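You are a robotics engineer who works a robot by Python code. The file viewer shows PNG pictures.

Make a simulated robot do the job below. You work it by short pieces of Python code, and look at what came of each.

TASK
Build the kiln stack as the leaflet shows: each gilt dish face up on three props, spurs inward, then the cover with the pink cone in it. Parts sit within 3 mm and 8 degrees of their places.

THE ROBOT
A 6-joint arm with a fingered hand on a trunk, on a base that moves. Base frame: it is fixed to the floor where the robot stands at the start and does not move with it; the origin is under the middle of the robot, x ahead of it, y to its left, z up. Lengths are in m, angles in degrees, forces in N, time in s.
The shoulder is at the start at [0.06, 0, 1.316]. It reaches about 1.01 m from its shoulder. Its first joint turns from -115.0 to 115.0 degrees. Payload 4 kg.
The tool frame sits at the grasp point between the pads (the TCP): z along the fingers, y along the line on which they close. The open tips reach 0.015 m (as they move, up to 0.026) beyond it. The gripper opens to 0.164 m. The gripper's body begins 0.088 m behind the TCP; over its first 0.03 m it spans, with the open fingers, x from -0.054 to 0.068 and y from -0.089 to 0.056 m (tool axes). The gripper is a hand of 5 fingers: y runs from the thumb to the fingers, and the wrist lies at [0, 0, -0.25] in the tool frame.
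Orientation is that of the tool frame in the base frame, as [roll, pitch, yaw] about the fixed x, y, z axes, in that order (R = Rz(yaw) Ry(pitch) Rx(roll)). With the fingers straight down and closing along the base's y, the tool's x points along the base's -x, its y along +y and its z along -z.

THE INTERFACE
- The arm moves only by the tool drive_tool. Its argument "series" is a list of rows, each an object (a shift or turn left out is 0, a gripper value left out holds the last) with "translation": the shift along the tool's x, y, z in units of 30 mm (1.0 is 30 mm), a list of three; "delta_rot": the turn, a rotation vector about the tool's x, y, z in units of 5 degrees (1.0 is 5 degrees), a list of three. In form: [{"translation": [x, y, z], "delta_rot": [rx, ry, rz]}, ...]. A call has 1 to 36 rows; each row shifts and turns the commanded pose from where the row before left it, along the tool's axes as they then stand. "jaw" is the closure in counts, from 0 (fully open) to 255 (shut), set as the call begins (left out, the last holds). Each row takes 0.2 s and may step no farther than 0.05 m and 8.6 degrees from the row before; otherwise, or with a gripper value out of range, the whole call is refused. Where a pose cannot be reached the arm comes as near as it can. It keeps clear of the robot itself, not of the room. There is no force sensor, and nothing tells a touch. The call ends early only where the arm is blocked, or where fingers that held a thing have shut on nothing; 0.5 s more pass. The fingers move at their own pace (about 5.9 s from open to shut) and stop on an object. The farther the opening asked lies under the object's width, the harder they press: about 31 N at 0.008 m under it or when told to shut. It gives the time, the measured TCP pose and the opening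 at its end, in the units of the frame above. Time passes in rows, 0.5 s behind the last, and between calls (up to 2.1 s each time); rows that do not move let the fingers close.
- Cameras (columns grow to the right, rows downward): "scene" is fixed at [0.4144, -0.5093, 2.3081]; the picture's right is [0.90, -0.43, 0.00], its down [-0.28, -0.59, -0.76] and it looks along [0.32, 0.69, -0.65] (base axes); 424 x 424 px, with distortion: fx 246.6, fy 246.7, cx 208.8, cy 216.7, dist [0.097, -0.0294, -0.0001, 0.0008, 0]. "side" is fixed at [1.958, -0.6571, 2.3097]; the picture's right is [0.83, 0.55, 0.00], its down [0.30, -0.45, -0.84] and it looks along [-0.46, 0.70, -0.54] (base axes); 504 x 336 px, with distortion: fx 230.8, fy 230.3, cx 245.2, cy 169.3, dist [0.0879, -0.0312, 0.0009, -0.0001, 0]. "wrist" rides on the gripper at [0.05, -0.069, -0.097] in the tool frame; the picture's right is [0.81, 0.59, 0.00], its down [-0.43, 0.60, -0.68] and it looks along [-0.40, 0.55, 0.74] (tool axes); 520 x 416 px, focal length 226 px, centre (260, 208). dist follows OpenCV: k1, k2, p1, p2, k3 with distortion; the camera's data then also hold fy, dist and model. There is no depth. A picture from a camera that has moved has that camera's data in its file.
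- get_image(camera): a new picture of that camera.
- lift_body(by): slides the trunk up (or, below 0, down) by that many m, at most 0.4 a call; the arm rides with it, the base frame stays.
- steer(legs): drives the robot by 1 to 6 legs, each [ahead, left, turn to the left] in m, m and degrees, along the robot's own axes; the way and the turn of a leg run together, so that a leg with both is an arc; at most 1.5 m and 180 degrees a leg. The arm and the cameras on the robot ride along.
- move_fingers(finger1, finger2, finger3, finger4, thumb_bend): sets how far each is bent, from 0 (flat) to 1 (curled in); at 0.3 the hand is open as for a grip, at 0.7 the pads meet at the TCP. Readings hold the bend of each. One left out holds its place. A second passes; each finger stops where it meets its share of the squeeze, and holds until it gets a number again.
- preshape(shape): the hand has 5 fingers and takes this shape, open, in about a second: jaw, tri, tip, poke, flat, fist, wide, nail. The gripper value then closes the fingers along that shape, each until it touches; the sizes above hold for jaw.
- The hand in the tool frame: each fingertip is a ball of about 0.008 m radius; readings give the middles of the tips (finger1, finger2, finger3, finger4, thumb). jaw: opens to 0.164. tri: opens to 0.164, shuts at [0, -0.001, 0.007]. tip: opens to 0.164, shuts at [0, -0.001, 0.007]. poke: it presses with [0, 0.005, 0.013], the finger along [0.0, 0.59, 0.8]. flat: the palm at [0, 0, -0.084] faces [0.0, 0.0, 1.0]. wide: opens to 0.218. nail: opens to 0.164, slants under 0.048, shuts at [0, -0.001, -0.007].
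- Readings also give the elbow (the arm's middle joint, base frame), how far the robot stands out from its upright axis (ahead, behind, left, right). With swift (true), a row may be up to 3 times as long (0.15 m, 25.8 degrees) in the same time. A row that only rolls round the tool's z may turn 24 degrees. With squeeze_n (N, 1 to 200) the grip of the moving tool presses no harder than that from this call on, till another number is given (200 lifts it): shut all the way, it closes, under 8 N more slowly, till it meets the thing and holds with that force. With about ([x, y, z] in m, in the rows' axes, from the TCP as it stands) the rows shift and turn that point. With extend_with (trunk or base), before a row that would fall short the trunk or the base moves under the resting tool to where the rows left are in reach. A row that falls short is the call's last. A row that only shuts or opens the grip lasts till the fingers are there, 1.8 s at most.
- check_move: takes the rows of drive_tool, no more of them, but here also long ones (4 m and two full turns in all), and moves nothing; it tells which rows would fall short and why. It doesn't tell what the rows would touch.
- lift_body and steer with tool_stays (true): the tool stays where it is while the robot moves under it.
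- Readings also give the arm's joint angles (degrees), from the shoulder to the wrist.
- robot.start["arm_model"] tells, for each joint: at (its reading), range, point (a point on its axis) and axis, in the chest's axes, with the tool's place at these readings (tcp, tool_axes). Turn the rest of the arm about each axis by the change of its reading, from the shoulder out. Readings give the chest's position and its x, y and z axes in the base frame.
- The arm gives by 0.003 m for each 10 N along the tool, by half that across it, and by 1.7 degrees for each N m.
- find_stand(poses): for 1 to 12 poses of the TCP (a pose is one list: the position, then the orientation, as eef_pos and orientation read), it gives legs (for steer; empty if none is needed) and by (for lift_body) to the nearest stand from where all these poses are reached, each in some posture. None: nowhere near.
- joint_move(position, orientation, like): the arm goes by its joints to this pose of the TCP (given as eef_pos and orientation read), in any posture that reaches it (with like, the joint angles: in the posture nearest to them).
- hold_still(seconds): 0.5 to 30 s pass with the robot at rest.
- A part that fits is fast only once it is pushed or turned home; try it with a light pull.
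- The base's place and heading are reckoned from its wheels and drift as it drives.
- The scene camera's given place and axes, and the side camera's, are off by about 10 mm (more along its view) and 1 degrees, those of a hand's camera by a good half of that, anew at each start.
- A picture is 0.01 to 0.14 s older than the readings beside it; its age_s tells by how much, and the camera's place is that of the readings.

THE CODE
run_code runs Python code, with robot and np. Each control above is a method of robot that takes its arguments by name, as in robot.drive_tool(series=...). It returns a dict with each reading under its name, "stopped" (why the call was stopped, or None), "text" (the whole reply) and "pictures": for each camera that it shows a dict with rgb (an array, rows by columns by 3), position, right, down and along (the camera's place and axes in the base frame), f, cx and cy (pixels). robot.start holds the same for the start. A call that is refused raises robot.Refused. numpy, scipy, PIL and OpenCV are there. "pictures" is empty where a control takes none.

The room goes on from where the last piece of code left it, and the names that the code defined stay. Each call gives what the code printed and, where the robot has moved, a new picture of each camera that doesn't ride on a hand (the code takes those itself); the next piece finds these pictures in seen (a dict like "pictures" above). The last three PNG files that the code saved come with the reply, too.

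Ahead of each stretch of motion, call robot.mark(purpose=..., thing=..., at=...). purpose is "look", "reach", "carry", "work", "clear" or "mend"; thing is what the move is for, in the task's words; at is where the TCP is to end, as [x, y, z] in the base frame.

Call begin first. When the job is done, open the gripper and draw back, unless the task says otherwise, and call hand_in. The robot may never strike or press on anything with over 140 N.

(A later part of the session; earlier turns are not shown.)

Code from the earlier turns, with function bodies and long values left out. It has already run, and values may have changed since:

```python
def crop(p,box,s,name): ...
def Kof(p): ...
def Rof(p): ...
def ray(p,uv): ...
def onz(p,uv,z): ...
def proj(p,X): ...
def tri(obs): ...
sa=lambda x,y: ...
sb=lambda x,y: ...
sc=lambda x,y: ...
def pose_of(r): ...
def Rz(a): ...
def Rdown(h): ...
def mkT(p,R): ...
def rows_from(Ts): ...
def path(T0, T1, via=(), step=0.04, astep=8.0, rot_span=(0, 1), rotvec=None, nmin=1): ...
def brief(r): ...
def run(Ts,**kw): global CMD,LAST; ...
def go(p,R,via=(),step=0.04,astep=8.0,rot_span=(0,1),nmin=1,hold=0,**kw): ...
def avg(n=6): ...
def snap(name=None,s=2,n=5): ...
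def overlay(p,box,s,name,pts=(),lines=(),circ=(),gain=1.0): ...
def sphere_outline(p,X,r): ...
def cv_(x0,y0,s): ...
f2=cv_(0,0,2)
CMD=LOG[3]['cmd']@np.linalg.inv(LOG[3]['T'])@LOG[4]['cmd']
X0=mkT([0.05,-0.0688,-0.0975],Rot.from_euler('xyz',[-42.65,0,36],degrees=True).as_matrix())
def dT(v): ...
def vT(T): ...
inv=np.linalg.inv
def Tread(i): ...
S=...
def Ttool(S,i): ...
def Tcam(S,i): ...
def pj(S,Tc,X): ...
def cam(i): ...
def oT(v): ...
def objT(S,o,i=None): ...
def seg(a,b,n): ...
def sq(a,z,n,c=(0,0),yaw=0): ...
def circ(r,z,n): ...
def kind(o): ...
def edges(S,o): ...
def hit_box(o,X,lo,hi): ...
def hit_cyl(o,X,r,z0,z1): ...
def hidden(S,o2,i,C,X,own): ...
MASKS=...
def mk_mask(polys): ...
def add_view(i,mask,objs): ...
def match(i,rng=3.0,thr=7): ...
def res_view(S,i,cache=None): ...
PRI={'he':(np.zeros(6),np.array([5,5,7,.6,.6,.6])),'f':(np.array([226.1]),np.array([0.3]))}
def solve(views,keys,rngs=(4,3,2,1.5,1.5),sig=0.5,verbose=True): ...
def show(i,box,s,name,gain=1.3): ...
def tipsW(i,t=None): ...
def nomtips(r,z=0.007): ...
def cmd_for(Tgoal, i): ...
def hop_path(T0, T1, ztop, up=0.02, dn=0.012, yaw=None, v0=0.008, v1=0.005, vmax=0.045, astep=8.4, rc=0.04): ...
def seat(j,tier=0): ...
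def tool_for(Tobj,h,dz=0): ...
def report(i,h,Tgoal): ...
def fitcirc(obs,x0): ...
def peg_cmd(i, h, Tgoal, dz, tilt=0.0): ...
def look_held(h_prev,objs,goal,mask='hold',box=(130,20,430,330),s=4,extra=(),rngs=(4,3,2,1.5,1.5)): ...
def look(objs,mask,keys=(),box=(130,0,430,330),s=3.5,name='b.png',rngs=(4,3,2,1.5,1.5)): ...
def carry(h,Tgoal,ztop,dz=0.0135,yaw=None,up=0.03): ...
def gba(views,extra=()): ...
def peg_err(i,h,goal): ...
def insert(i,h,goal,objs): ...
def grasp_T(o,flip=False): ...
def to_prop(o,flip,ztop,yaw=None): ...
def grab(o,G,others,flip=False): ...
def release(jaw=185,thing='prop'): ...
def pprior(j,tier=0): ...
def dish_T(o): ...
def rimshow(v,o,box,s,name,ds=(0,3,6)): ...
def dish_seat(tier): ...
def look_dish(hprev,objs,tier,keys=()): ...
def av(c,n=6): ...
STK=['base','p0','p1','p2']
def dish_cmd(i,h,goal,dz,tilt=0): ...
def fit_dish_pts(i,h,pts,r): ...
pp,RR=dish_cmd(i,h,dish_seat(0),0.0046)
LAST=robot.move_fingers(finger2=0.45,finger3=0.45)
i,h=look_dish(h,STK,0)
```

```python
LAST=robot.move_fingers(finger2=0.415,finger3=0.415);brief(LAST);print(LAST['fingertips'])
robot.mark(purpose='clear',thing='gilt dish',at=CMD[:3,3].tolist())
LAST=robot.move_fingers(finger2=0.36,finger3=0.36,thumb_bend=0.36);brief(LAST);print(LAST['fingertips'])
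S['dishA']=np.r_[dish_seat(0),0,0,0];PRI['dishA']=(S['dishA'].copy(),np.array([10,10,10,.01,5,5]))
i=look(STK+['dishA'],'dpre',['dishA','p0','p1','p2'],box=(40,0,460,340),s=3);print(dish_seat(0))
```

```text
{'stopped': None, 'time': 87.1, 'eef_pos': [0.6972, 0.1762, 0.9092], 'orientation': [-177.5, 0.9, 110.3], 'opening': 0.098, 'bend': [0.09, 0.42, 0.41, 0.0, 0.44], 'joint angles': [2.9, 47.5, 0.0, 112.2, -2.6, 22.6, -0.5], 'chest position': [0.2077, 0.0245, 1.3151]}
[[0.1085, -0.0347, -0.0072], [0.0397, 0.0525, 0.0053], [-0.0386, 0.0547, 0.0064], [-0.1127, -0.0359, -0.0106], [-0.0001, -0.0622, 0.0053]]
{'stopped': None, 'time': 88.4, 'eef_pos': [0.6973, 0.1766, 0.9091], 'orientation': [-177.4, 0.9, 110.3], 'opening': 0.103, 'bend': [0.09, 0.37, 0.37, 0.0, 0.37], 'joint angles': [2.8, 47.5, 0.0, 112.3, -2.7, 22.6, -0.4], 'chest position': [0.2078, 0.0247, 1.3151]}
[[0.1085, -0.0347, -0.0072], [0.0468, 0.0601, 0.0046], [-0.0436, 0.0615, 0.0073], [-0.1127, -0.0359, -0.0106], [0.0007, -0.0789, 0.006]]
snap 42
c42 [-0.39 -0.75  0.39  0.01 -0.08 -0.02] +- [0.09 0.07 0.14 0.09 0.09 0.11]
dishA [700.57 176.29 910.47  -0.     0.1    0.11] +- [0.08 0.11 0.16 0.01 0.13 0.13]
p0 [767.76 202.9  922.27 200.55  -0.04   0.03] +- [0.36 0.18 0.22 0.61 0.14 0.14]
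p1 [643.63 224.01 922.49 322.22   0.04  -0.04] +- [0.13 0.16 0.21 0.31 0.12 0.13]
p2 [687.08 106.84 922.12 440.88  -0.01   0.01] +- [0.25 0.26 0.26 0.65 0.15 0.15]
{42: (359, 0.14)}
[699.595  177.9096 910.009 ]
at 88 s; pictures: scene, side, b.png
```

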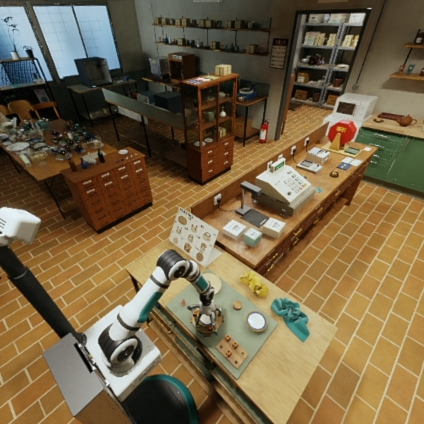

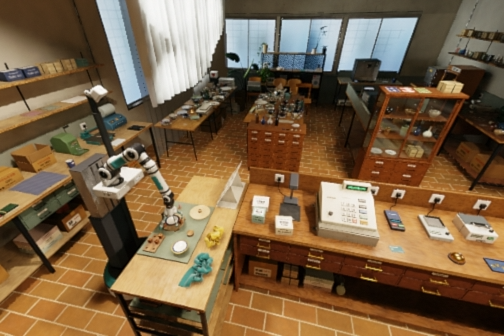

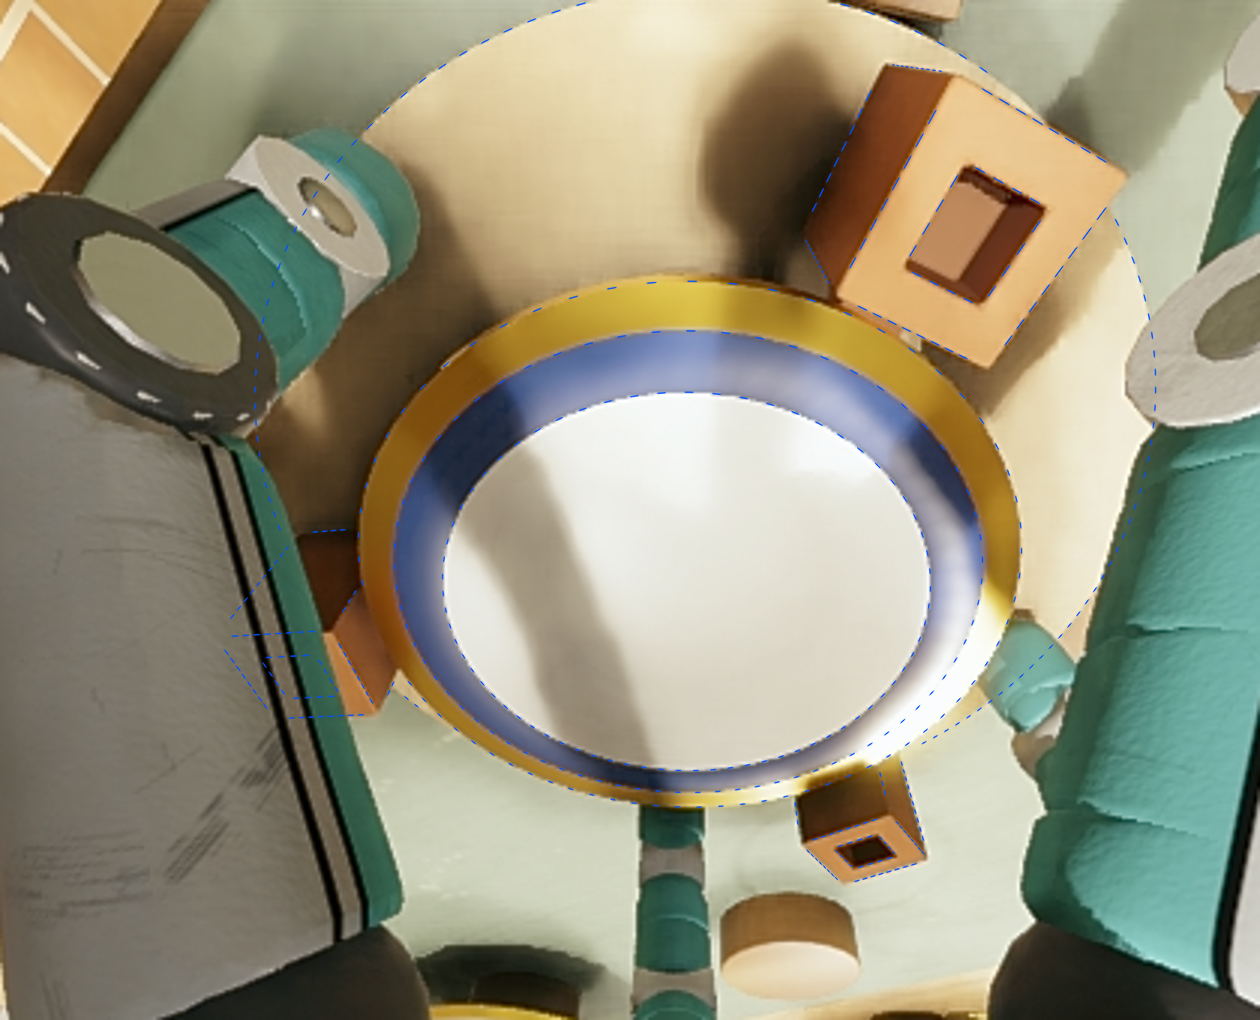

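```python
robot.mark(purpose='clear',thing='gilt dish',at=(CMD[:3,3]+[0,0,0.055]).tolist())
go(CMD[:3,3]+[0.002,-0.003,0.055],Rdown(S['base'][3]-90),via=[CMD[:3,3]+[0.001,0,0.04]],step=0.018,rot_span=(0.4,1))
i=look(STK+['dishA','dish2'],'dpre',['dishA','p0','p1','p2','dish2'],box=(40,0,460,340),s=3,name='a.png');print(dish_seat(0));iA=i
G=grasp_T('rC');robot.mark(purpose='reach',thing='prop',at=G[:3,3].tolist())
Ts=hop_path(CMD,mkT(G[:3,3]+[0,0,0.028],G[:3,:3]),0.968,up=0.001,dn=0.004,rc=0.03,v0=0.01,v1=0.008,astep=6.8)
run(Ts,jaw=185)
i=look(['rC','rD','rE','dishA']+STK,'pre');print('tool in goal frame',vT(inv(G)@Ttool(S,i)))
```

```text
{'stopped': None, 'time': 89.9, 'eef_pos': [0.6987, 0.1723, 0.9605], 'orientation': [-180.0, -0.1, 110.4], 'opening': 0.1046, 'bend': [0.0, 0.36, 0.36, 0.0, 0.36], 'joint angles': [4.0, 39.0, 0.0, 117.1, 0.3, 23.8, -4.3], 'chest position': [0.2082, 0.0248, 1.315]}
  meas-cmd mm [-1.7181 -0.6648  1.3216] deg [0.0938 0.0348 0.0747]
snap 43
c43 [-0.75 -0.64 -0.28  0.16 -0.08 -0.02] +- [0.15 0.13 0.1  0.08 0.08 0.11]
dishA [700.48 176.3  910.41  -0.     0.2    0.03] +- [0.09 0.1  0.17 0.01 0.17 0.18]
p0 [767.77 202.83 922.32 200.77  -0.04   0.02] +- [0.29 0.18 0.25 0.66 0.14 0.15]
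p1 [643.59 224.03 922.33 322.59   0.05  -0.06] +- [0.14 0.16 0.24 0.39 0.13 0.13]
p2 [687.21 106.72 922.2  441.13  -0.02   0.01] +- [0.21 0.2  0.26 0.59 0.15 0.14]
dish2 [942.66  28.43 908.45] +- [1.04 0.7  0.71]
{43: (646, 0.13)}
[699.595  177.9096 910.009 ]
{'stopped': None, 'time': 93.6, 'eef_pos': [0.7682, -0.0305, 0.9453], 'orientation': [-179.9, 0.2, -159.5], 'opening': 0.0444, 'bend': [0.0, 0.59, 0.59, 0.0, 0.59], 'joint angles': [28.9, 45.9, 0.0, 105.7, 0.1, 28.2, -119.1], 'chest position': [0.2094, 0.0248, 1.3163]}
  meas-cmd mm [-0.2624 -1.5541  3.0361] deg [-0.0238 -0.2223  0.1078]
snap 44
c44 [ 0.59  0.02 -0.41 -0.01  0.02 -0.  ] +- [0.06 0.07 0.13 0.04 0.08 0.02]
{44: (400, 0.16)}
tool in goal frame [  2.1839  -1.7849 -30.7321   0.0767  -0.1816  -0.0766]
at 94 s; pictures: scene, side, a.png, b.png
```

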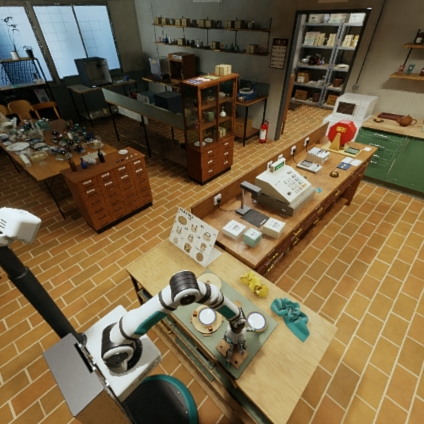

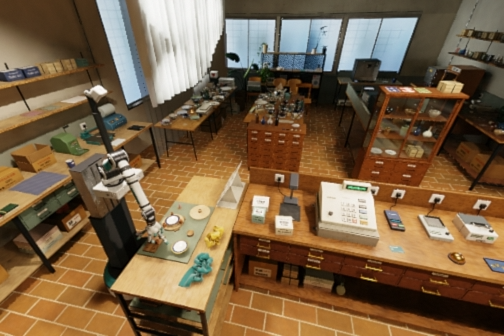

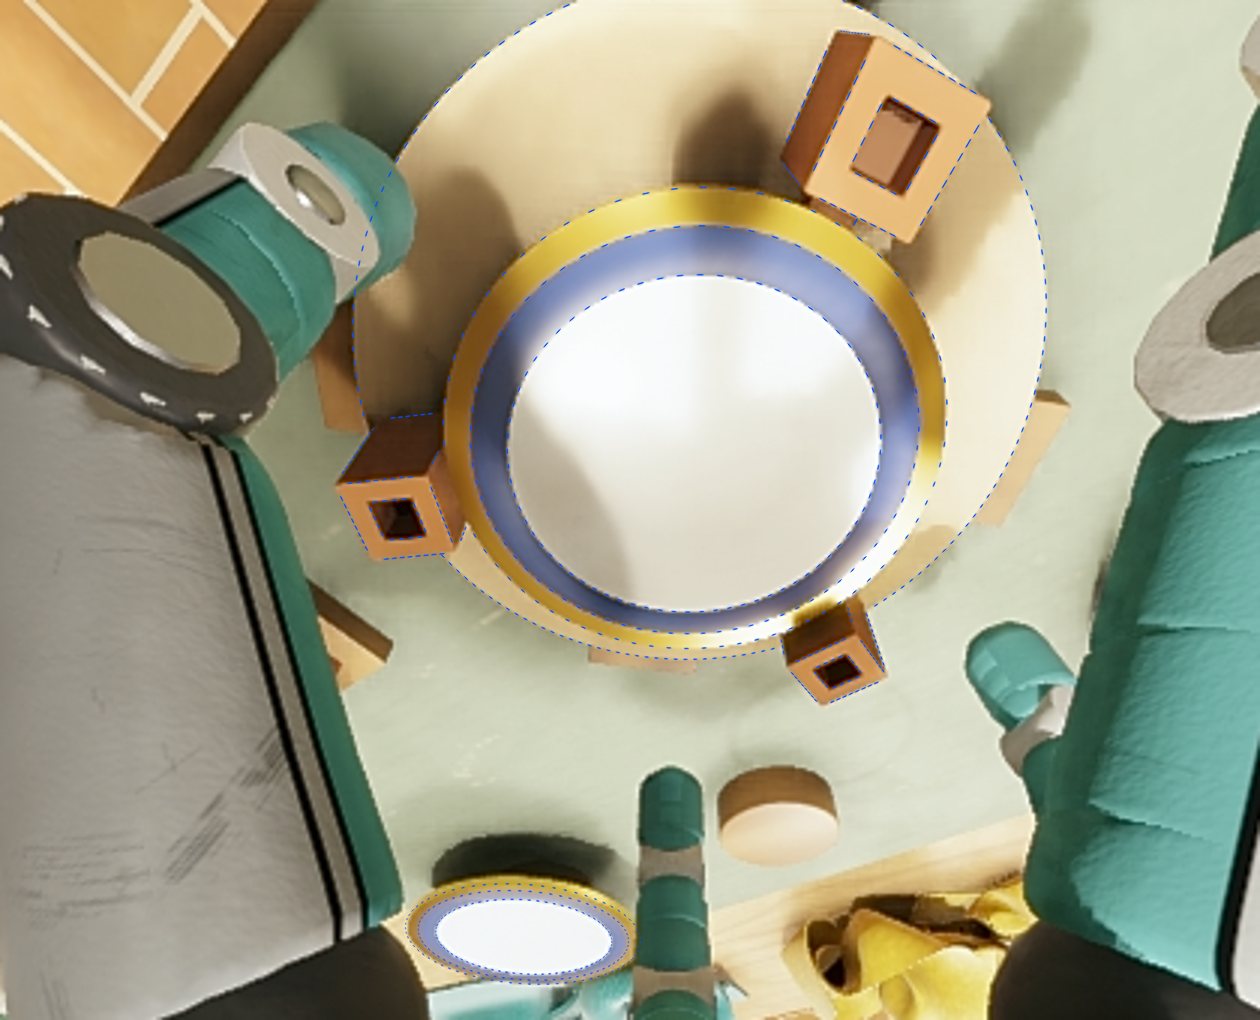

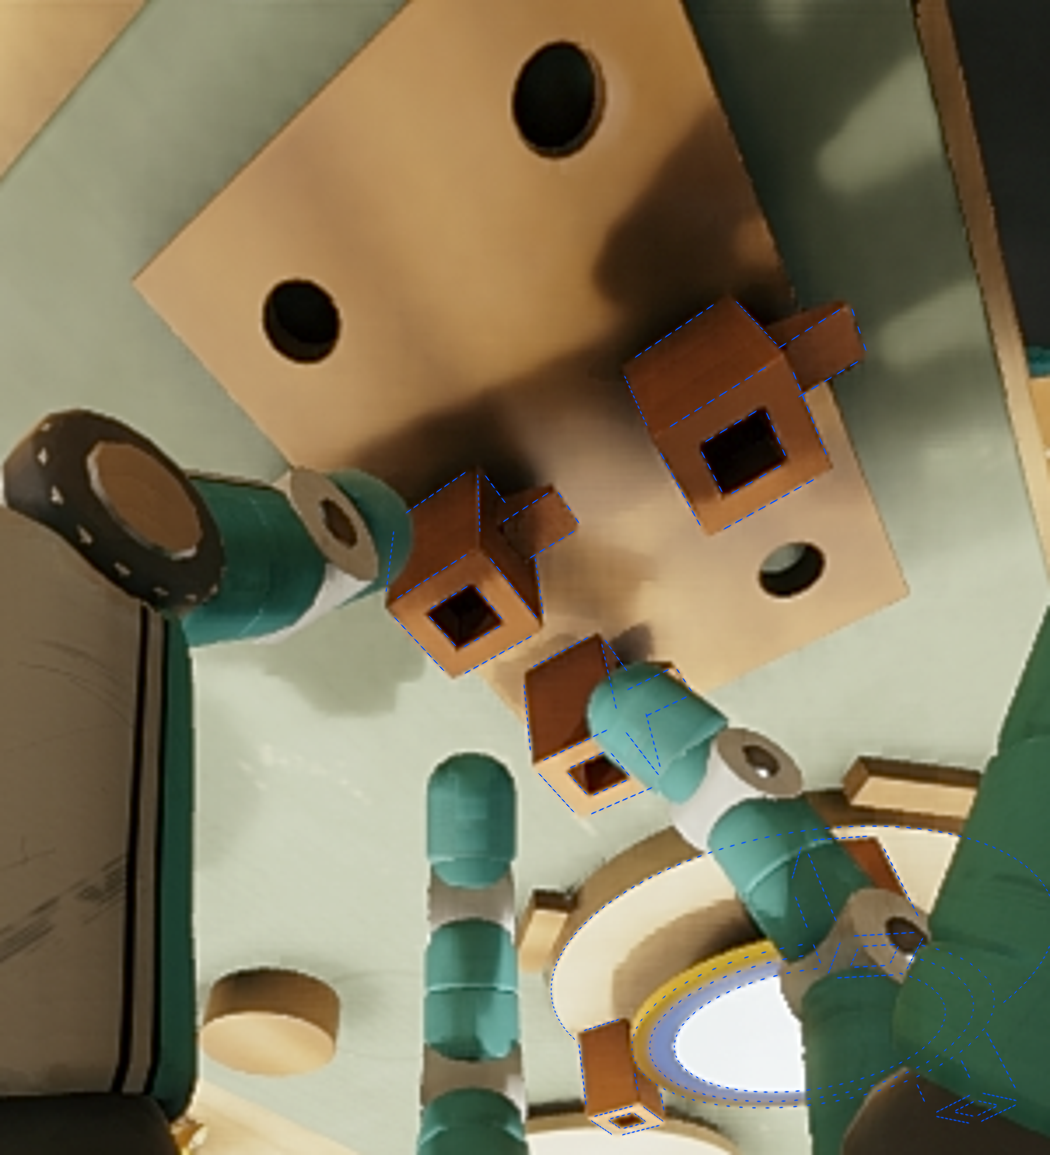

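```python
pp,RR=cmd_for(G,i)
go(pp,CMD[:3,:3],via=[[pp[0],pp[1],0.935]],step=0.012)
i,h=grab('rC',G,['rD','rE','dishA']+STK)
assert 0.017<LAST['opening']<0.025
def top_seat(j):
    v=S['p%d'%j];return np.array([v[0],v[1],v[2]+S['prop'][1],(v[3]+seat(j)[3])/2])
goal=oT(top_seat(0))
carry(h,goal,0.995,dz=0.011)
objs=STK+['dishA','cover']
i,h=look_held(h,objs,goal,box=(0,0,520,416),s=2.5)
```

```text
{'stopped': None, 'time': 95.1, 'eef_pos': [0.7676, -0.027, 0.9126], 'orientation': [-179.9, 0.2, -159.5], 'opening': 0.0444, 'bend': [0.0, 0.59, 0.59, 0.0, 0.59], 'joint angles': [28.4, 50.3, 0.0, 104.0, 0.1, 25.5, -118.6], 'chest position': [0.2095, 0.0246, 1.3163]}
  meas-cmd mm [-2.2875 -0.4881  1.0682] deg [-0.0238 -0.2223  0.1078]
snap 45
c45 [ 0.72 -0.39 -0.42  0.01  0.06  0.09] +- [0.03 0.06 0.09 0.04 0.07 0.02]
{45: (387, 0.18)}
tool in goal frame [ 0.6382  1.1508  1.1324  0.1168 -0.1265  0.0254]
{'stopped': None, 'time': 96.3, 'eef_pos': [0.7688, -0.0279, 0.9153], 'orientation': [-179.9, 0.2, -159.5], 'opening': 0.019, 'bend': [0.0, 0.64, 0.64, 0.0, 0.65], 'joint angles': [28.6, 50.2, 0.0, 103.8, 0.1, 25.7, -118.8], 'chest position': [0.2093, 0.0248, 1.3163]}
  meas-cmd mm [-2.0868 -0.5319  2.6358] deg [-0.0238 -0.2223  0.1078]
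snap 46
c46 [ 0.17 -0.44  0.48  0.06 -0.03  0.11] +- [0.04 0.1  0.14 0.05 0.09 0.03]
h46 [ -0.4   -1.91   4.16 179.17  -0.13   0.19] +- [0.18 0.27 0.38 0.44 0.35 0.4 ]
{46: (341, 0.18)}
tool in goal frame [-0.0634  0.083  -0.1456  0.1238 -0.198   0.0375]
14
{'stopped': None, 'time': 99.2, 'eef_pos': [0.7649, 0.2058, 0.9658], 'orientation': [180.0, 0.0, -158.6], 'opening': 0.0204, 'bend': [0.27, 0.66, 0.66, 0.27, 0.65], 'joint angles': [2.6, 44.8, 0.0, 103.1, 0.3, 31.8, -94.0], 'chest position': [0.2082, 0.025, 1.3149]}
  meas-cmd mm [-2.3659  1.118   3.2405] deg [0.     0.     0.0253]
snap 47
c47 [-0.32 -0.67 -0.98 -0.04 -0.06  0.05] +- [0.09 0.1  0.21 0.06 0.06 0.04]
h47 [ -0.41  -3.13   6.14 179.55   1.22   1.25] +- [0.18 0.29 0.39 0.45 0.38 0.34]
{47: (293, 0.17)}
held in goal frame: top [ 2.    0.13 16.6  -1.28 -1.14  0.36]  peg tip [ 2.83 -0.79]  track [-2.07  0.4   3.62]
at 99 s; pictures: scene, side, b.png
```

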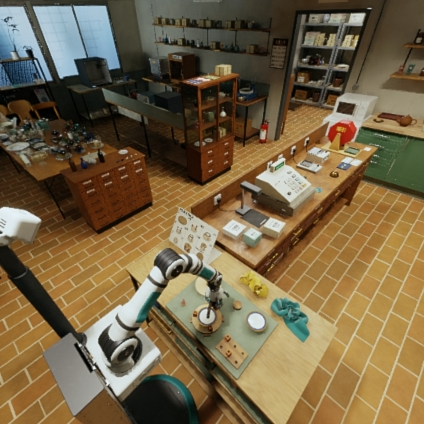

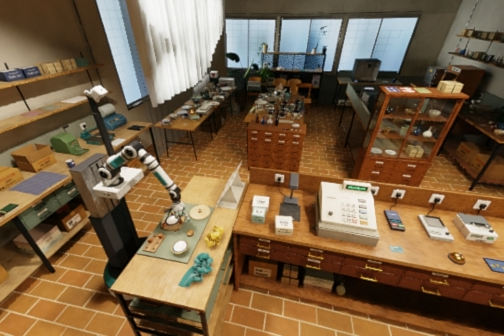

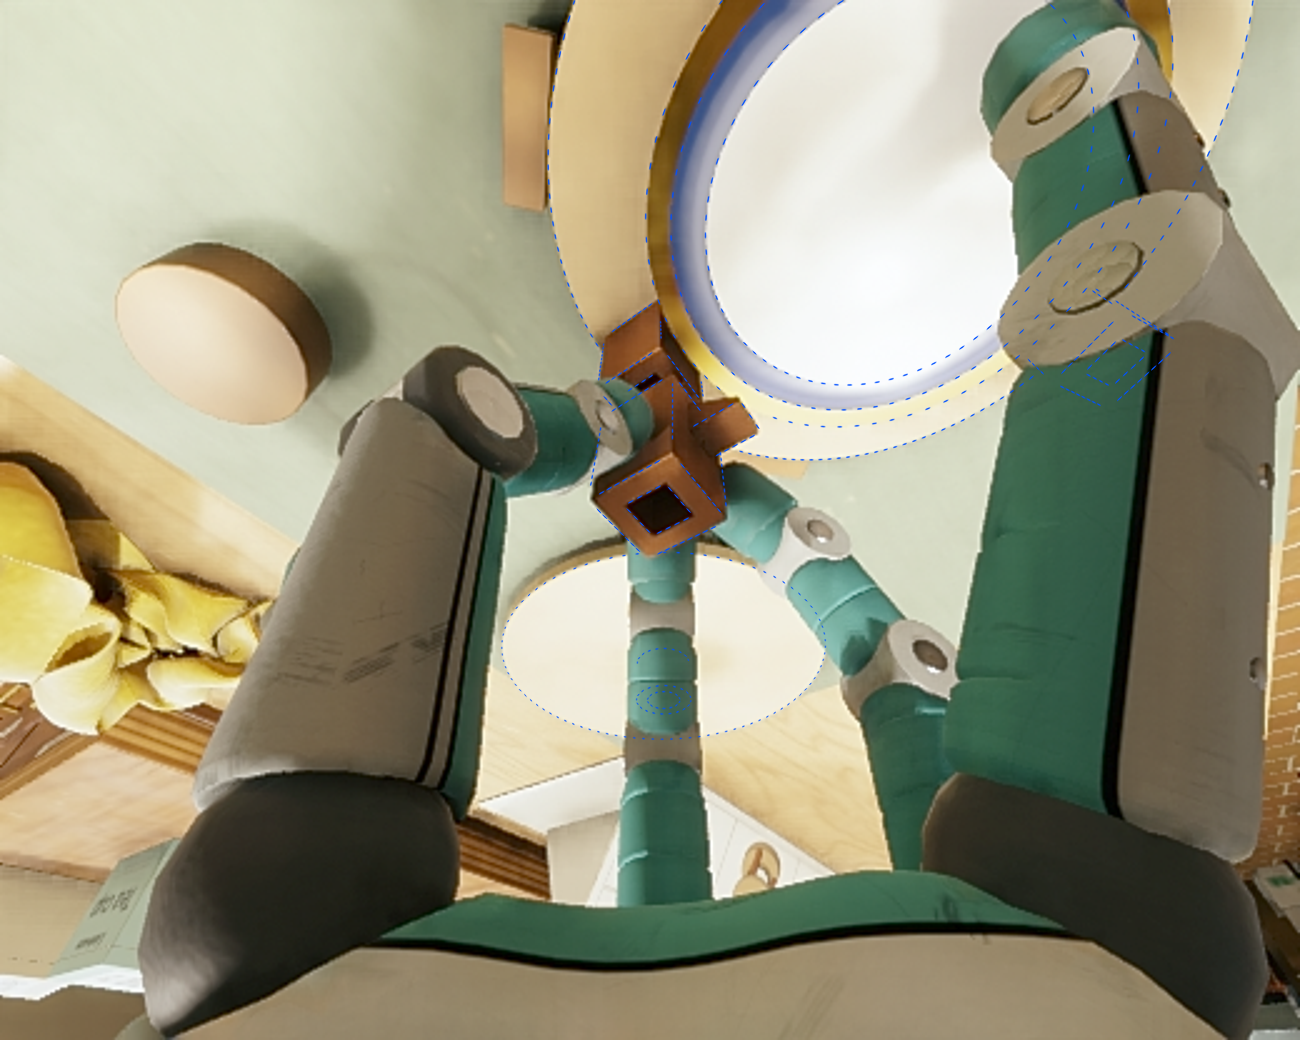

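```python
def insert(i,h,goal,objs):
    for k in range(3):
        e,z=peg_err(i,h,goal)
        if np.abs(e).max()<0.9 and z<13.5: break
        pp,RR=peg_cmd(i,h,goal,min(z,11.0)/1000)
        pp[:2]=CMD[:2,3]+0.82*(pp[:2]-CMD[:2,3])
        if k>0 or abs(vT(inv(goal)@objT(S,h,i))[5])<1.2: RR=CMD[:3,:3]
        go(pp,RR,via=[[pp[0],pp[1],CMD[2,3]]],step=0.004)
        i,h=look_held(h,objs,goal)
    e,z=peg_err(i,h,goal)
    if np.abs(e).max()>=0.95: print('NOT ALIGNED');return i,h
    pp,RR=peg_cmd(i,h,goal,-0.0015);pp[:2]=CMD[:2,3]+0.8*(pp[:2]-CMD[:2,3])
    top=(inv(goal)@objT(S,h,i))[:2,3]-e/1000
    end=pp-goal[:3,:2]@top*0.6
    go(end,CMD[:3,:3],via=[[pp[0],pp[1],CMD[2,3]],[pp[0],pp[1],CMD[2,3]-0.002],[pp[0],pp[1],CMD[2,3]-0.005]],step=0.003)
    return look_held(h,objs,goal)
i,h=insert(i,h,goal,objs)
```

```text
{'stopped': None, 'time': 100.1, 'eef_pos': [0.7669, 0.2038, 0.9593], 'orientation': [180.0, 0.1, -158.7], 'opening': 0.0206, 'bend': [0.27, 0.66, 0.66, 0.27, 0.65], 'joint angles': [2.7, 45.8, 0.0, 102.2, 0.3, 31.6, -94.1], 'chest position': [0.2081, 0.025, 1.3149]}
  meas-cmd mm [-2.7382 -1.1106  2.3534] deg [ 0.0364 -0.0931 -0.0747]
snap 48
c48 [-0.07  0.06  0.02 -0.07  0.04 -0.03] +- [0.08 0.09 0.14 0.06 0.04 0.04]
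h48 [ -0.24  -3.02   5.94 179.16   1.23   1.43] +- [0.18 0.28 0.38 0.45 0.38 0.34]
{48: (295, 0.16)}
held in goal frame: top [ 0.03  1.29  9.24 -1.3  -1.3  -0.04]  peg tip [0.97 0.35]  track [-2.31 -0.38  2.07]
{'stopped': None, 'time': 100.7, 'eef_pos': [0.7688, 0.2065, 0.9604], 'orientation': [180.0, 0.1, -158.7], 'opening': 0.0206, 'bend': [0.27, 0.66, 0.66, 0.27, 0.65], 'joint angles': [2.6, 45.9, 0.0, 102.0, 0.3, 31.7, -94.0], 'chest position': [0.2082, 0.0251, 1.3149]}
  meas-cmd mm [-1.432   1.0212  3.4737] deg [ 0.0364 -0.0931 -0.0747]
snap 49
c49 [ 0.56 -0.31  0.85 -0.09 -0.06 -0.  ] +- [0.08 0.09 0.15 0.06 0.05 0.04]
h49 [ -0.27  -3.04   5.97 179.5    1.39   1.74] +- [0.17 0.27 0.37 0.47 0.38 0.33]
{49: (301, 0.17)}
held in goal frame: top [-1.66  0.73  9.22 -1.49 -1.61  0.29]  peg tip [-0.49 -0.35]  track [-1.49  0.2   2.05]
{'stopped': None, 'time': 102.1, 'eef_pos': [0.7671, 0.2059, 0.9505], 'orientation': [-179.9, 0.4, -158.7], 'opening': 0.0205, 'bend': [0.27, 0.66, 0.66, 0.27, 0.65], 'joint angles': [2.6, 47.0, 0.0, 101.9, 0.2, 30.7, -93.9], 'chest position': [0.208, 0.0254, 1.3156]}
  meas-cmd mm [-1.9314  0.4418  4.3184] deg [ 0.0524 -0.409  -0.0751]
snap 50
c50 [ 0.24 -0.92  0.41 -0.06  0.06 -0.04] +- [0.08 0.09 0.16 0.06 0.05 0.04]
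h50 [ -0.1   -2.25   5.44 179.46   1.07   0.73] +- [0.19 0.29 0.4  0.4  0.4  0.43]
{50: (272, 0.16)}
held in goal frame: top [-0.09  0.07 -0.2  -1.08 -0.46  0.26]  peg tip [ 0.24 -0.71]  track [-1.85 -0.51  3.89]
at 102 s; pictures: scene, side, b.png
```

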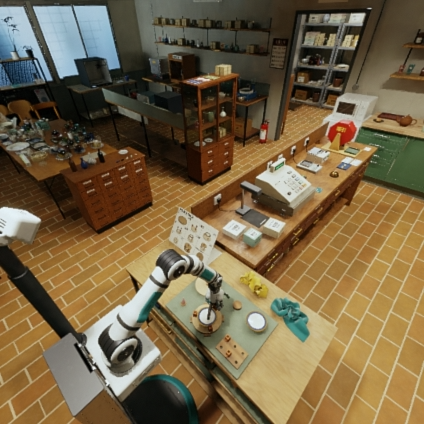

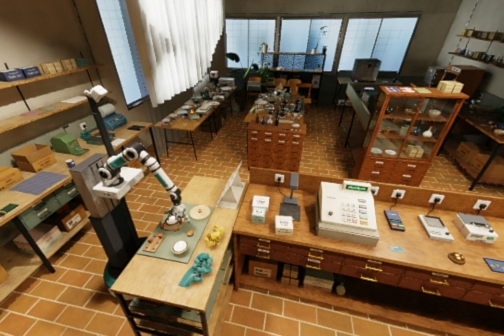

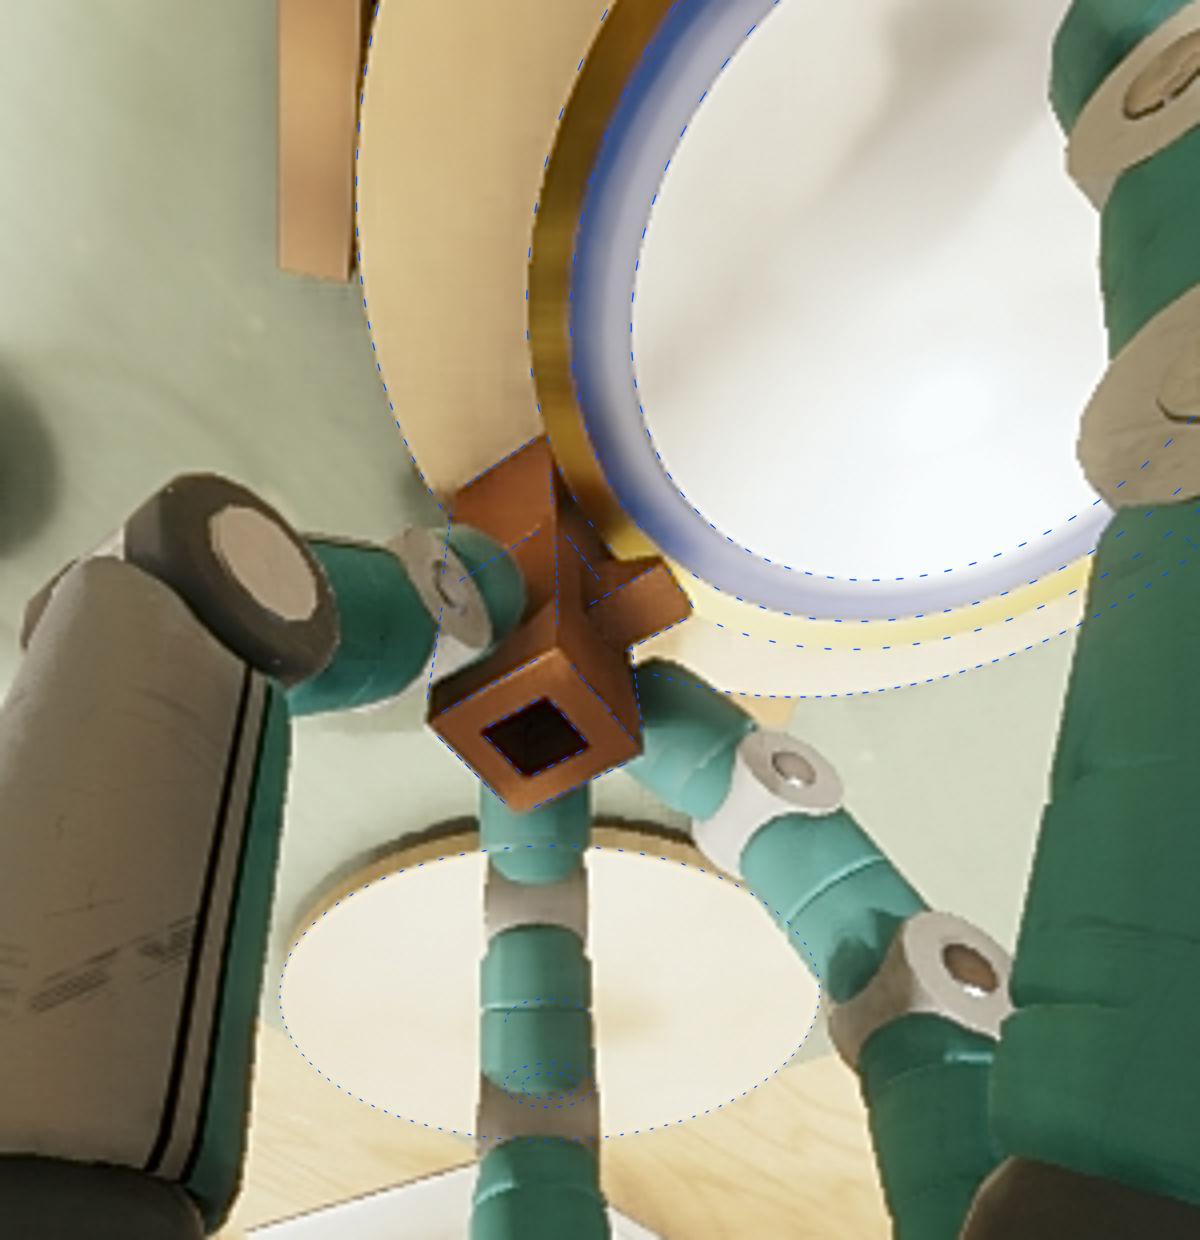

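```python
def add_top(j):
    S['pq%d'%j]=np.r_[top_seat(j),0,0];PRI['pq%d'%j]=(S['pq%d'%j].copy(),np.array([.7,.7,.5,3,.2,.2]))
add_top(0)
release();assert LAST['opening']>0.036
G=to_prop('rD',False,0.992)
i,h=grab('rD',G,['rE','dishA','pq0']+STK)
assert 0.017<LAST['opening']<0.025
goal=oT(top_seat(2))
carry(h,goal,0.995,dz=0.0105)
objs=STK+['dishA','pq0','rE','dish2']
i,h=look_held(h,objs,goal,box=(0,0,520,416),s=2.5)
```

```text
{'stopped': None, 'time': 103.6, 'eef_pos': [0.7671, 0.2072, 0.9498], 'orientation': [180.0, 0.3, -158.7], 'opening': 0.0442, 'bend': [0.0, 0.59, 0.59, 0.0, 0.59], 'joint angles': [2.6, 47.0, 0.0, 102.0, 0.3, 30.7, -93.9], 'chest position': [0.2098, 0.0247, 1.3153]}
  meas-cmd mm [-1.9314  1.7418  1.6184] deg [ 0.1092 -0.2794 -0.0747]
14
{'stopped': None, 'time': 106.7, 'eef_pos': [0.7162, -0.0477, 0.9148], 'orientation': [180.0, 0.2, -160.0], 'opening': 0.0445, 'bend': [0.0, 0.59, 0.59, 0.0, 0.59], 'joint angles': [31.9, 46.3, 0.0, 113.3, 0.6, 20.2, -122.1], 'chest position': [0.2093, 0.0244, 1.3156]}
  meas-cmd mm [-0.9171  0.1322  1.5361] deg [ 0.0682 -0.188   0.0945]
snap 51
c51 [ 0.97  0.66 -0.39  0.13 -0.09  0.02] +- [0.1  0.13 0.17 0.04 0.08 0.03]
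{51: (322, 0.19)}
tool in goal frame [ 1.9463  0.4916 -1.1707  0.0918 -0.3115 -0.0296]
{'stopped': None, 'time': 108.0, 'eef_pos': [0.7191, -0.0479, 0.9127], 'orientation': [179.9, 0.2, -160.0], 'opening': 0.0214, 'bend': [0.03, 0.65, 0.65, 0.01, 0.65], 'joint angles': [31.9, 46.7, 0.0, 112.8, 0.6, 20.2, -122.1], 'chest position': [0.2094, 0.0244, 1.3156]}
  meas-cmd mm [-0.0145 -0.2683  0.6069] deg [ 0.1622 -0.1539  0.0947]
snap 52
c52 [ 0.38  0.1  -1.11  0.03 -0.16 -0.12] +- [0.26 0.22 0.24 0.05 0.09 0.07]
h52 [ -0.65  -1.35   5.27 181.37  -1.17   0.59] +- [0.18 0.28 0.39 0.4  0.35 0.38]
{52: (265, 0.15)}
tool in goal frame [-0.845  -0.3517  1.0421  0.0552 -0.323  -0.1339]
22
{'stopped': None, 'time': 112.6, 'eef_pos': [0.687, 0.1059, 0.9621], 'orientation': [180.0, -0.1, 79.5], 'opening': 0.022, 'bend': [0.17, 0.66, 0.66, 0.27, 0.65], 'joint angles': [12.1, 36.6, 0.0, 122.0, 0.2, 21.2, 18.5], 'chest position': [0.2093, 0.0247, 1.3159]}
  meas-cmd mm [-1.4808 -0.245   1.2734] deg [ 0.0983 -0.0183  0.1444]
snap 53
c53 [-0.72  0.08 -0.19 -0.01 -0.14  0.02] +- [0.09 0.07 0.14 0.05 0.05 0.03]
h53 [ -0.78  -2.01   6.69 181.58   1.45   0.64] +- [0.2  0.29 0.41 0.42 0.42 0.32]
{53: (379, 0.19)}
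held in goal frame: top [-0.25  2.21 13.88 -1.52 -0.57  0.36]  peg tip [0.16 1.11]  track [-1.64 -0.46  1.97]
at 113 s; pictures: scene, side, b.png
```

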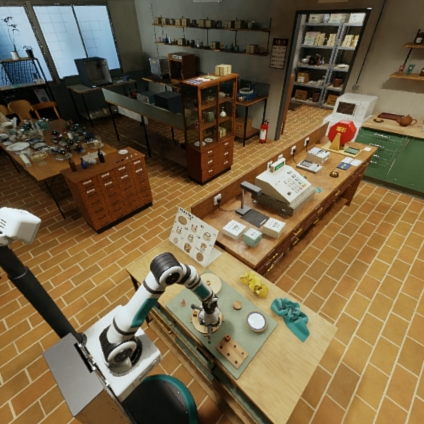

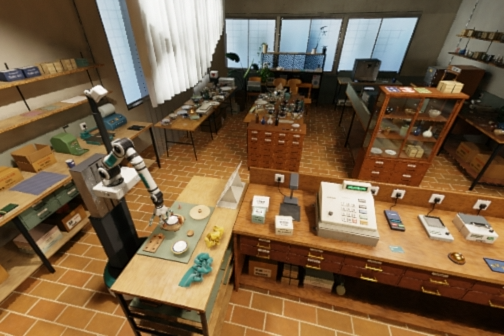

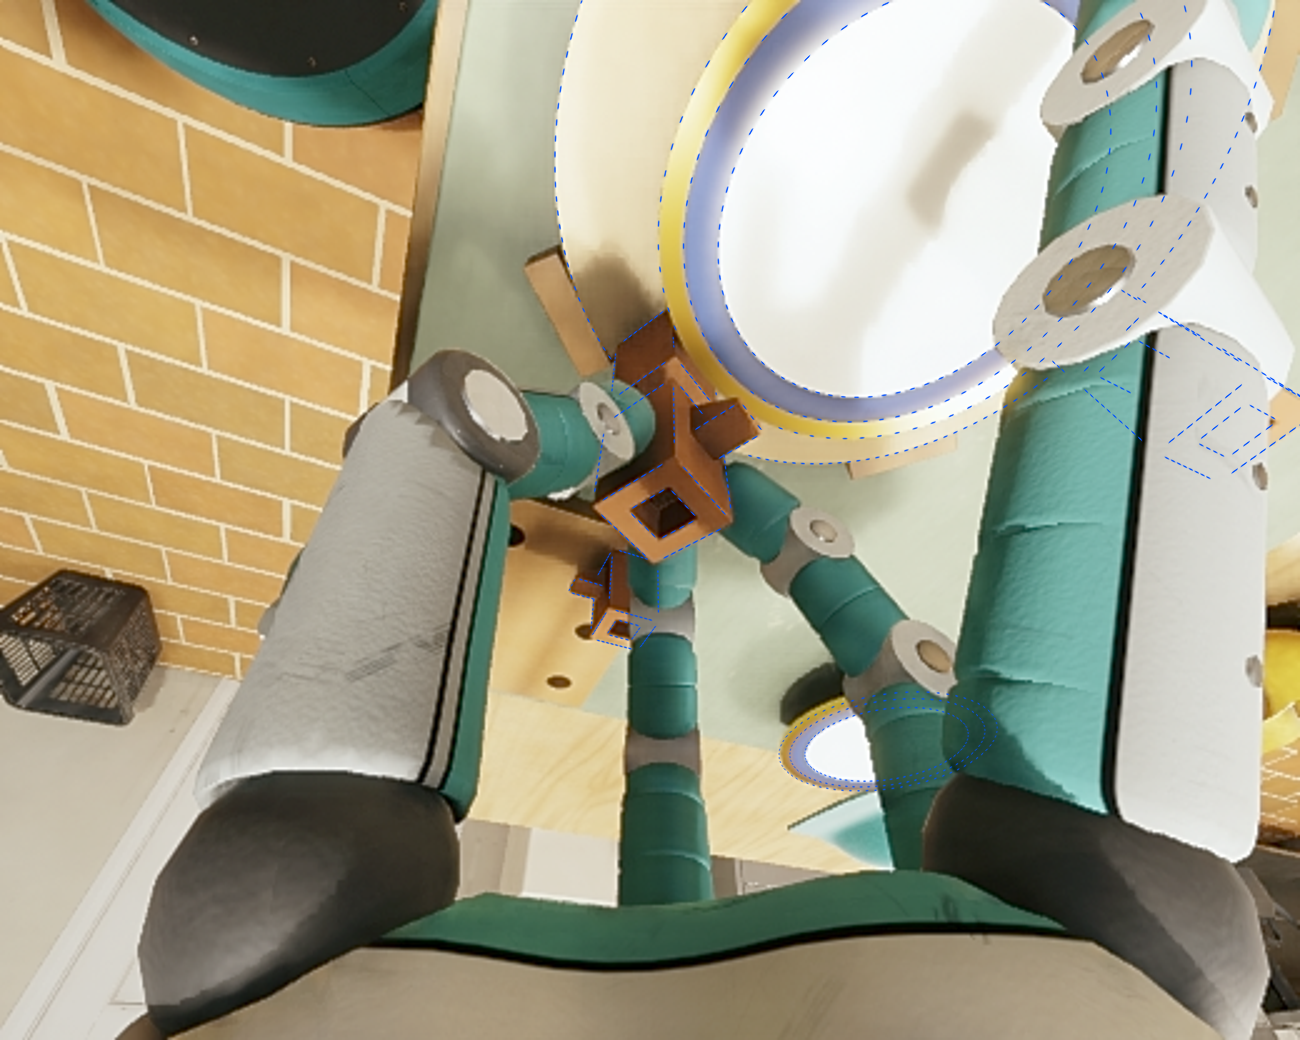

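```python
i,h=insert(i,h,goal,objs)
```

```text
{'stopped': None, 'time': 113.3, 'eef_pos': [0.6885, 0.1074, 0.9603], 'orientation': [180.0, -0.1, 79.5], 'opening': 0.022, 'bend': [0.17, 0.66, 0.66, 0.27, 0.65], 'joint angles': [12.1, 37.2, 0.0, 121.5, 0.2, 21.1, 18.4], 'chest position': [0.2093, 0.0247, 1.3159]}
  meas-cmd mm [-0.8979  1.527   2.3732] deg [ 0.0983 -0.0183  0.1444]
snap 54
c54 [-0.82  0.45  0.55  0.04 -0.16  0.01] +- [0.09 0.07 0.14 0.04 0.05 0.03]
h54 [ -0.81  -2.09   6.73 181.71   1.82   0.51] +- [0.2  0.28 0.39 0.4  0.36 0.37]
{54: (379, 0.2)}
held in goal frame: top [ 0.54  0.4  10.48 -1.86 -0.38  0.5 ]  peg tip [ 0.82 -0.94]  track [-0.59  0.25  1.42]
{'stopped': None, 'time': 113.7, 'eef_pos': [0.687, 0.1059, 0.9597], 'orientation': [180.0, -0.1, 79.6], 'opening': 0.0218, 'bend': [0.17, 0.65, 0.66, 0.27, 0.65], 'joint angles': [12.2, 37.0, 0.0, 121.8, 0.2, 21.0, 18.3], 'chest position': [0.2092, 0.0247, 1.3159]}
  meas-cmd mm [-1.5757  0.5664  1.7949] deg [ 0.0983 -0.0183  0.2444]
snap 55
c55 [-0.33  0.81  0.38 -0.06 -0.13  0.07] +- [0.09 0.06 0.14 0.04 0.05 0.03]
h55 [ -1.01  -2.     6.68 181.83   1.55  -0.15] +- [0.2  0.28 0.39 0.4  0.38 0.34]
{55: (378, 0.16)}
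held in goal frame: top [ 0.13  1.23 10.62 -1.62  0.22  0.66]  peg tip [-0.02  0.05]  track [-0.76  0.35  1.63]
{'stopped': None, 'time': 115.2, 'eef_pos': [0.6869, 0.1039, 0.9504], 'orientation': [180.0, -0.1, 79.6], 'opening': 0.0219, 'bend': [0.17, 0.65, 0.66, 0.27, 0.65], 'joint angles': [12.4, 38.8, 0.0, 121.1, 0.4, 19.9, 18.0], 'chest position': [0.2088, 0.0248, 1.316]}
  meas-cmd mm [-2.4348 -1.2184  4.6265] deg [ 0.0983 -0.0183  0.2444]
snap 56
c56 [ 0.17  0.92 -0.15 -0.09 -0.15  0.08] +- [0.08 0.07 0.15 0.04 0.06 0.03]
h56 [ -0.74  -1.42   6.55 182.06   1.07  -0.18] +- [0.2  0.3  0.42 0.41 0.49 0.34]
{56: (350, 0.17)}
held in goal frame: top [-1.3   0.16  0.24 -1.14  0.26  0.88]  peg tip [-1.48 -0.67]  track [-1.22 -0.65  3.51]
at 115 s; pictures: scene, side, b.png
```

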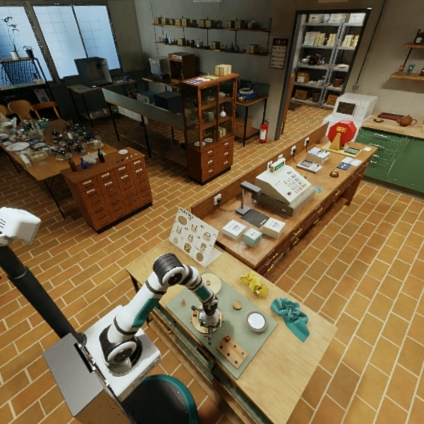

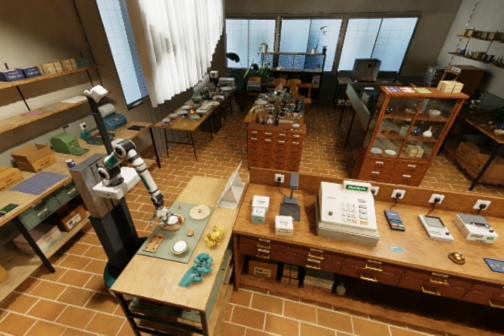

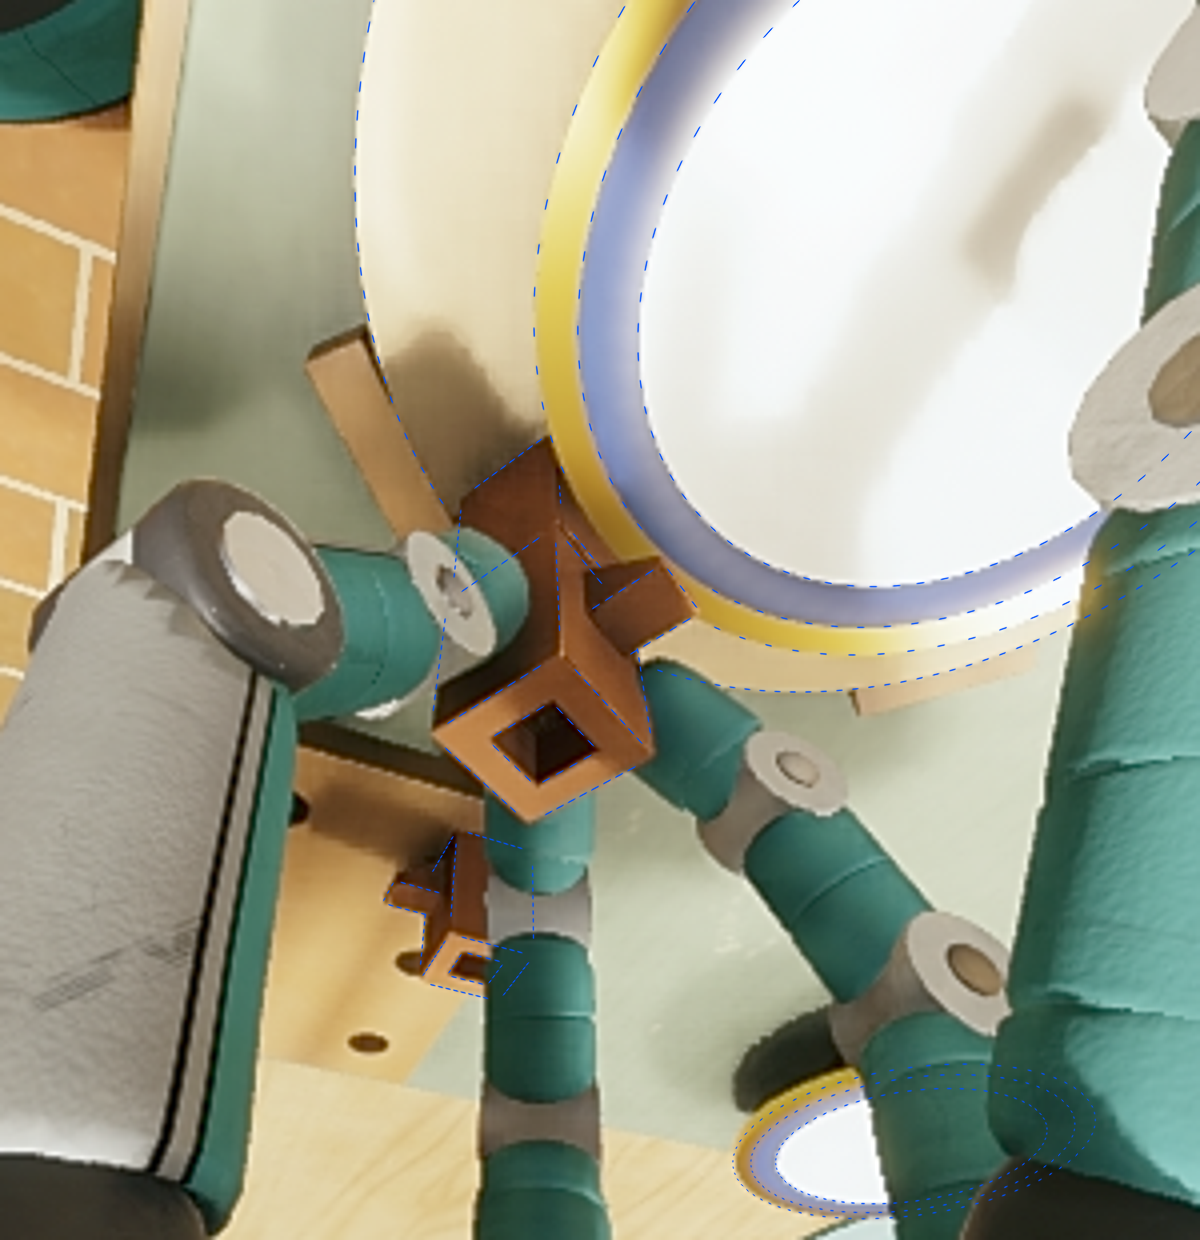

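```python
Xc=X0@dT(S['he'])
def tool_pt(uv,x):
    d=Xc[:3,:3]@[(uv[0]-259.5)/226.1,(uv[1]-207.5)/226.1,1];return Xc[:3,3]+d*(x-Xc[0,3])/d[0]
print('thumb joints at 45mm',tool_pt(f2(340,283),0.012),tool_pt(f2(453,297),0.010),'at 139',tool_pt(f2(195,204),0.012),tool_pt(f2(292,132),0.010))
assert tool_pt(f2(340,283),0.012)[1]>-0.07
add_top(2)
robot.mark(purpose='clear',thing='prop',at=CMD[:3,3].tolist())
go(CMD[:3,3]+[0,0,0.002]+goal[:3,0]*0.0008,CMD[:3,:3],jaw=185,hold=4);assert LAST['opening']>0.036
G=to_prop('rE',True,0.992)
i,h=grab('rE',G,['dish2'],True)
assert 0.017<LAST['opening']<0.025
goal=oT(top_seat(1))
carry(h,goal,1.018,dz=0.0105,up=0.065)
objs=STK+['dishA','pq0','pq2','cover']
i,h=look_held(h,objs,goal,box=(0,0,520,416),s=2.5,extra=['pq0','pq2','p0','p2'])
```

```text
thumb joints at 45mm [ 0.012  -0.0619 -0.0436] [ 0.01   -0.0425 -0.015 ] at 139 [ 0.012  -0.0767 -0.0514] [ 0.01   -0.0784 -0.0187]
{'stopped': None, 'time': 116.6, 'eef_pos': [0.6885, 0.106, 0.9509], 'orientation': [180.0, -0.1, 79.5], 'opening': 0.046, 'bend': [0.04, 0.59, 0.59, 0.1, 0.59], 'joint angles': [12.3, 38.7, 0.0, 121.1, 0.2, 20.0, 18.3], 'chest position': [0.2092, 0.0247, 1.3159]}
  meas-cmd mm [-0.9637  0.092   3.1265] deg [ 0.0983 -0.0183  0.1444]
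15
{'stopped': None, 'time': 119.7, 'eef_pos': [0.7484, 0.0163, 0.9151], 'orientation': [-179.8, 0.2, 20.3], 'opening': 0.0459, 'bend': [0.0, 0.59, 0.59, 0.0, 0.59], 'joint angles': [23.7, 48.2, 0.0, 108.4, 0.2, 23.4, 66.1], 'chest position': [0.2096, 0.0242, 1.3159]}
  meas-cmd mm [-2.7873 -0.1671  1.8361] deg [0.1191 0.2566 0.384 ]
snap 57
c57 [ 0.15  0.72 -0.51 -0.02  0.01  0.07] +- [0.14 0.21 0.32 0.12 0.12 0.12]
{57: (81, 0.15)}
tool in goal frame [-1.6553 -0.1302 -1.004   0.0714 -0.1429 -0.3701]
{'stopped': None, 'time': 121.0, 'eef_pos': [0.7519, 0.0168, 0.9148], 'orientation': [-179.9, 0.0, 19.9], 'opening': 0.0209, 'bend': [0.0, 0.64, 0.64, 0.0, 0.65], 'joint angles': [23.6, 48.5, 0.0, 107.8, 0.1, 23.7, 66.7], 'chest position': [0.2095, 0.0242, 1.3159]}
  meas-cmd mm [-0.888  -0.1086  2.5402] deg [ 0.094   0.0341 -0.0157]
snap 58
c58 [-0.  0.  0. -0. -0. -0.] +- [0.9  0.9  0.9  0.13 0.13 0.13]
h58 [ 0.44 -2.44  5.46  0.89 -0.45 -0.32] +- [0.23 0.32 0.44 0.37 0.45 0.27]
{58: (80, 0.11)}
tool in goal frame [ 1.157  -0.1266 -0.4029  0.0369 -0.0013  0.0334]
24
{'stopped': None, 'time': 126.2, 'eef_pos': [0.6421, 0.227, 0.9634], 'orientation': [179.9, 0.0, 140.4], 'opening': 0.0217, 'bend': [0.27, 0.66, 0.66, 0.27, 0.65], 'joint angles': [-5.3, 35.9, 0.0, 123.4, 0.3, 20.5, -25.1], 'chest position': [0.2087, 0.0262, 1.3162]}
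  meas-cmd mm [-2.8713  0.9441  2.6363] deg [ 0.0771 -0.0636 -0.1638]
snap 59
c59 [-0.57 -0.33  0.67 -0.02  0.03 -0.07] +- [0.1  0.1  0.15 0.04 0.08 0.05]
h59 [ 0.3  -3.39  4.93  1.2   1.95 -2.52] +- [0.25 0.33 0.48 0.35 0.44 0.28]
pq0 [768.1  202.51 955.79 199.94  -0.12  -0.06] +- [0.52 0.14 0.3  0.48 0.18 0.19]
pq2 [687.56 106.2  955.74 441.89  -0.2    0.01] +- [0.29 0.22 0.27 0.36 0.17 0.17]
p0 [767.48 202.57 922.3  200.03  -0.01  -0.  ] +- [0.5  0.18 0.3  0.95 0.15 0.15]
p2 [687.16 106.4  922.21 440.4    0.     0.01] +- [0.24 0.22 0.27 0.95 0.15 0.15]
{59: (492, 0.14)}
held in goal frame: top [-2.04 -2.53 11.81  2.01 -2.53  0.22]  peg tip [-0.21 -1.08]  track [-2.62  0.08  1.86]
at 126 s; pictures: scene, side, b.png
```

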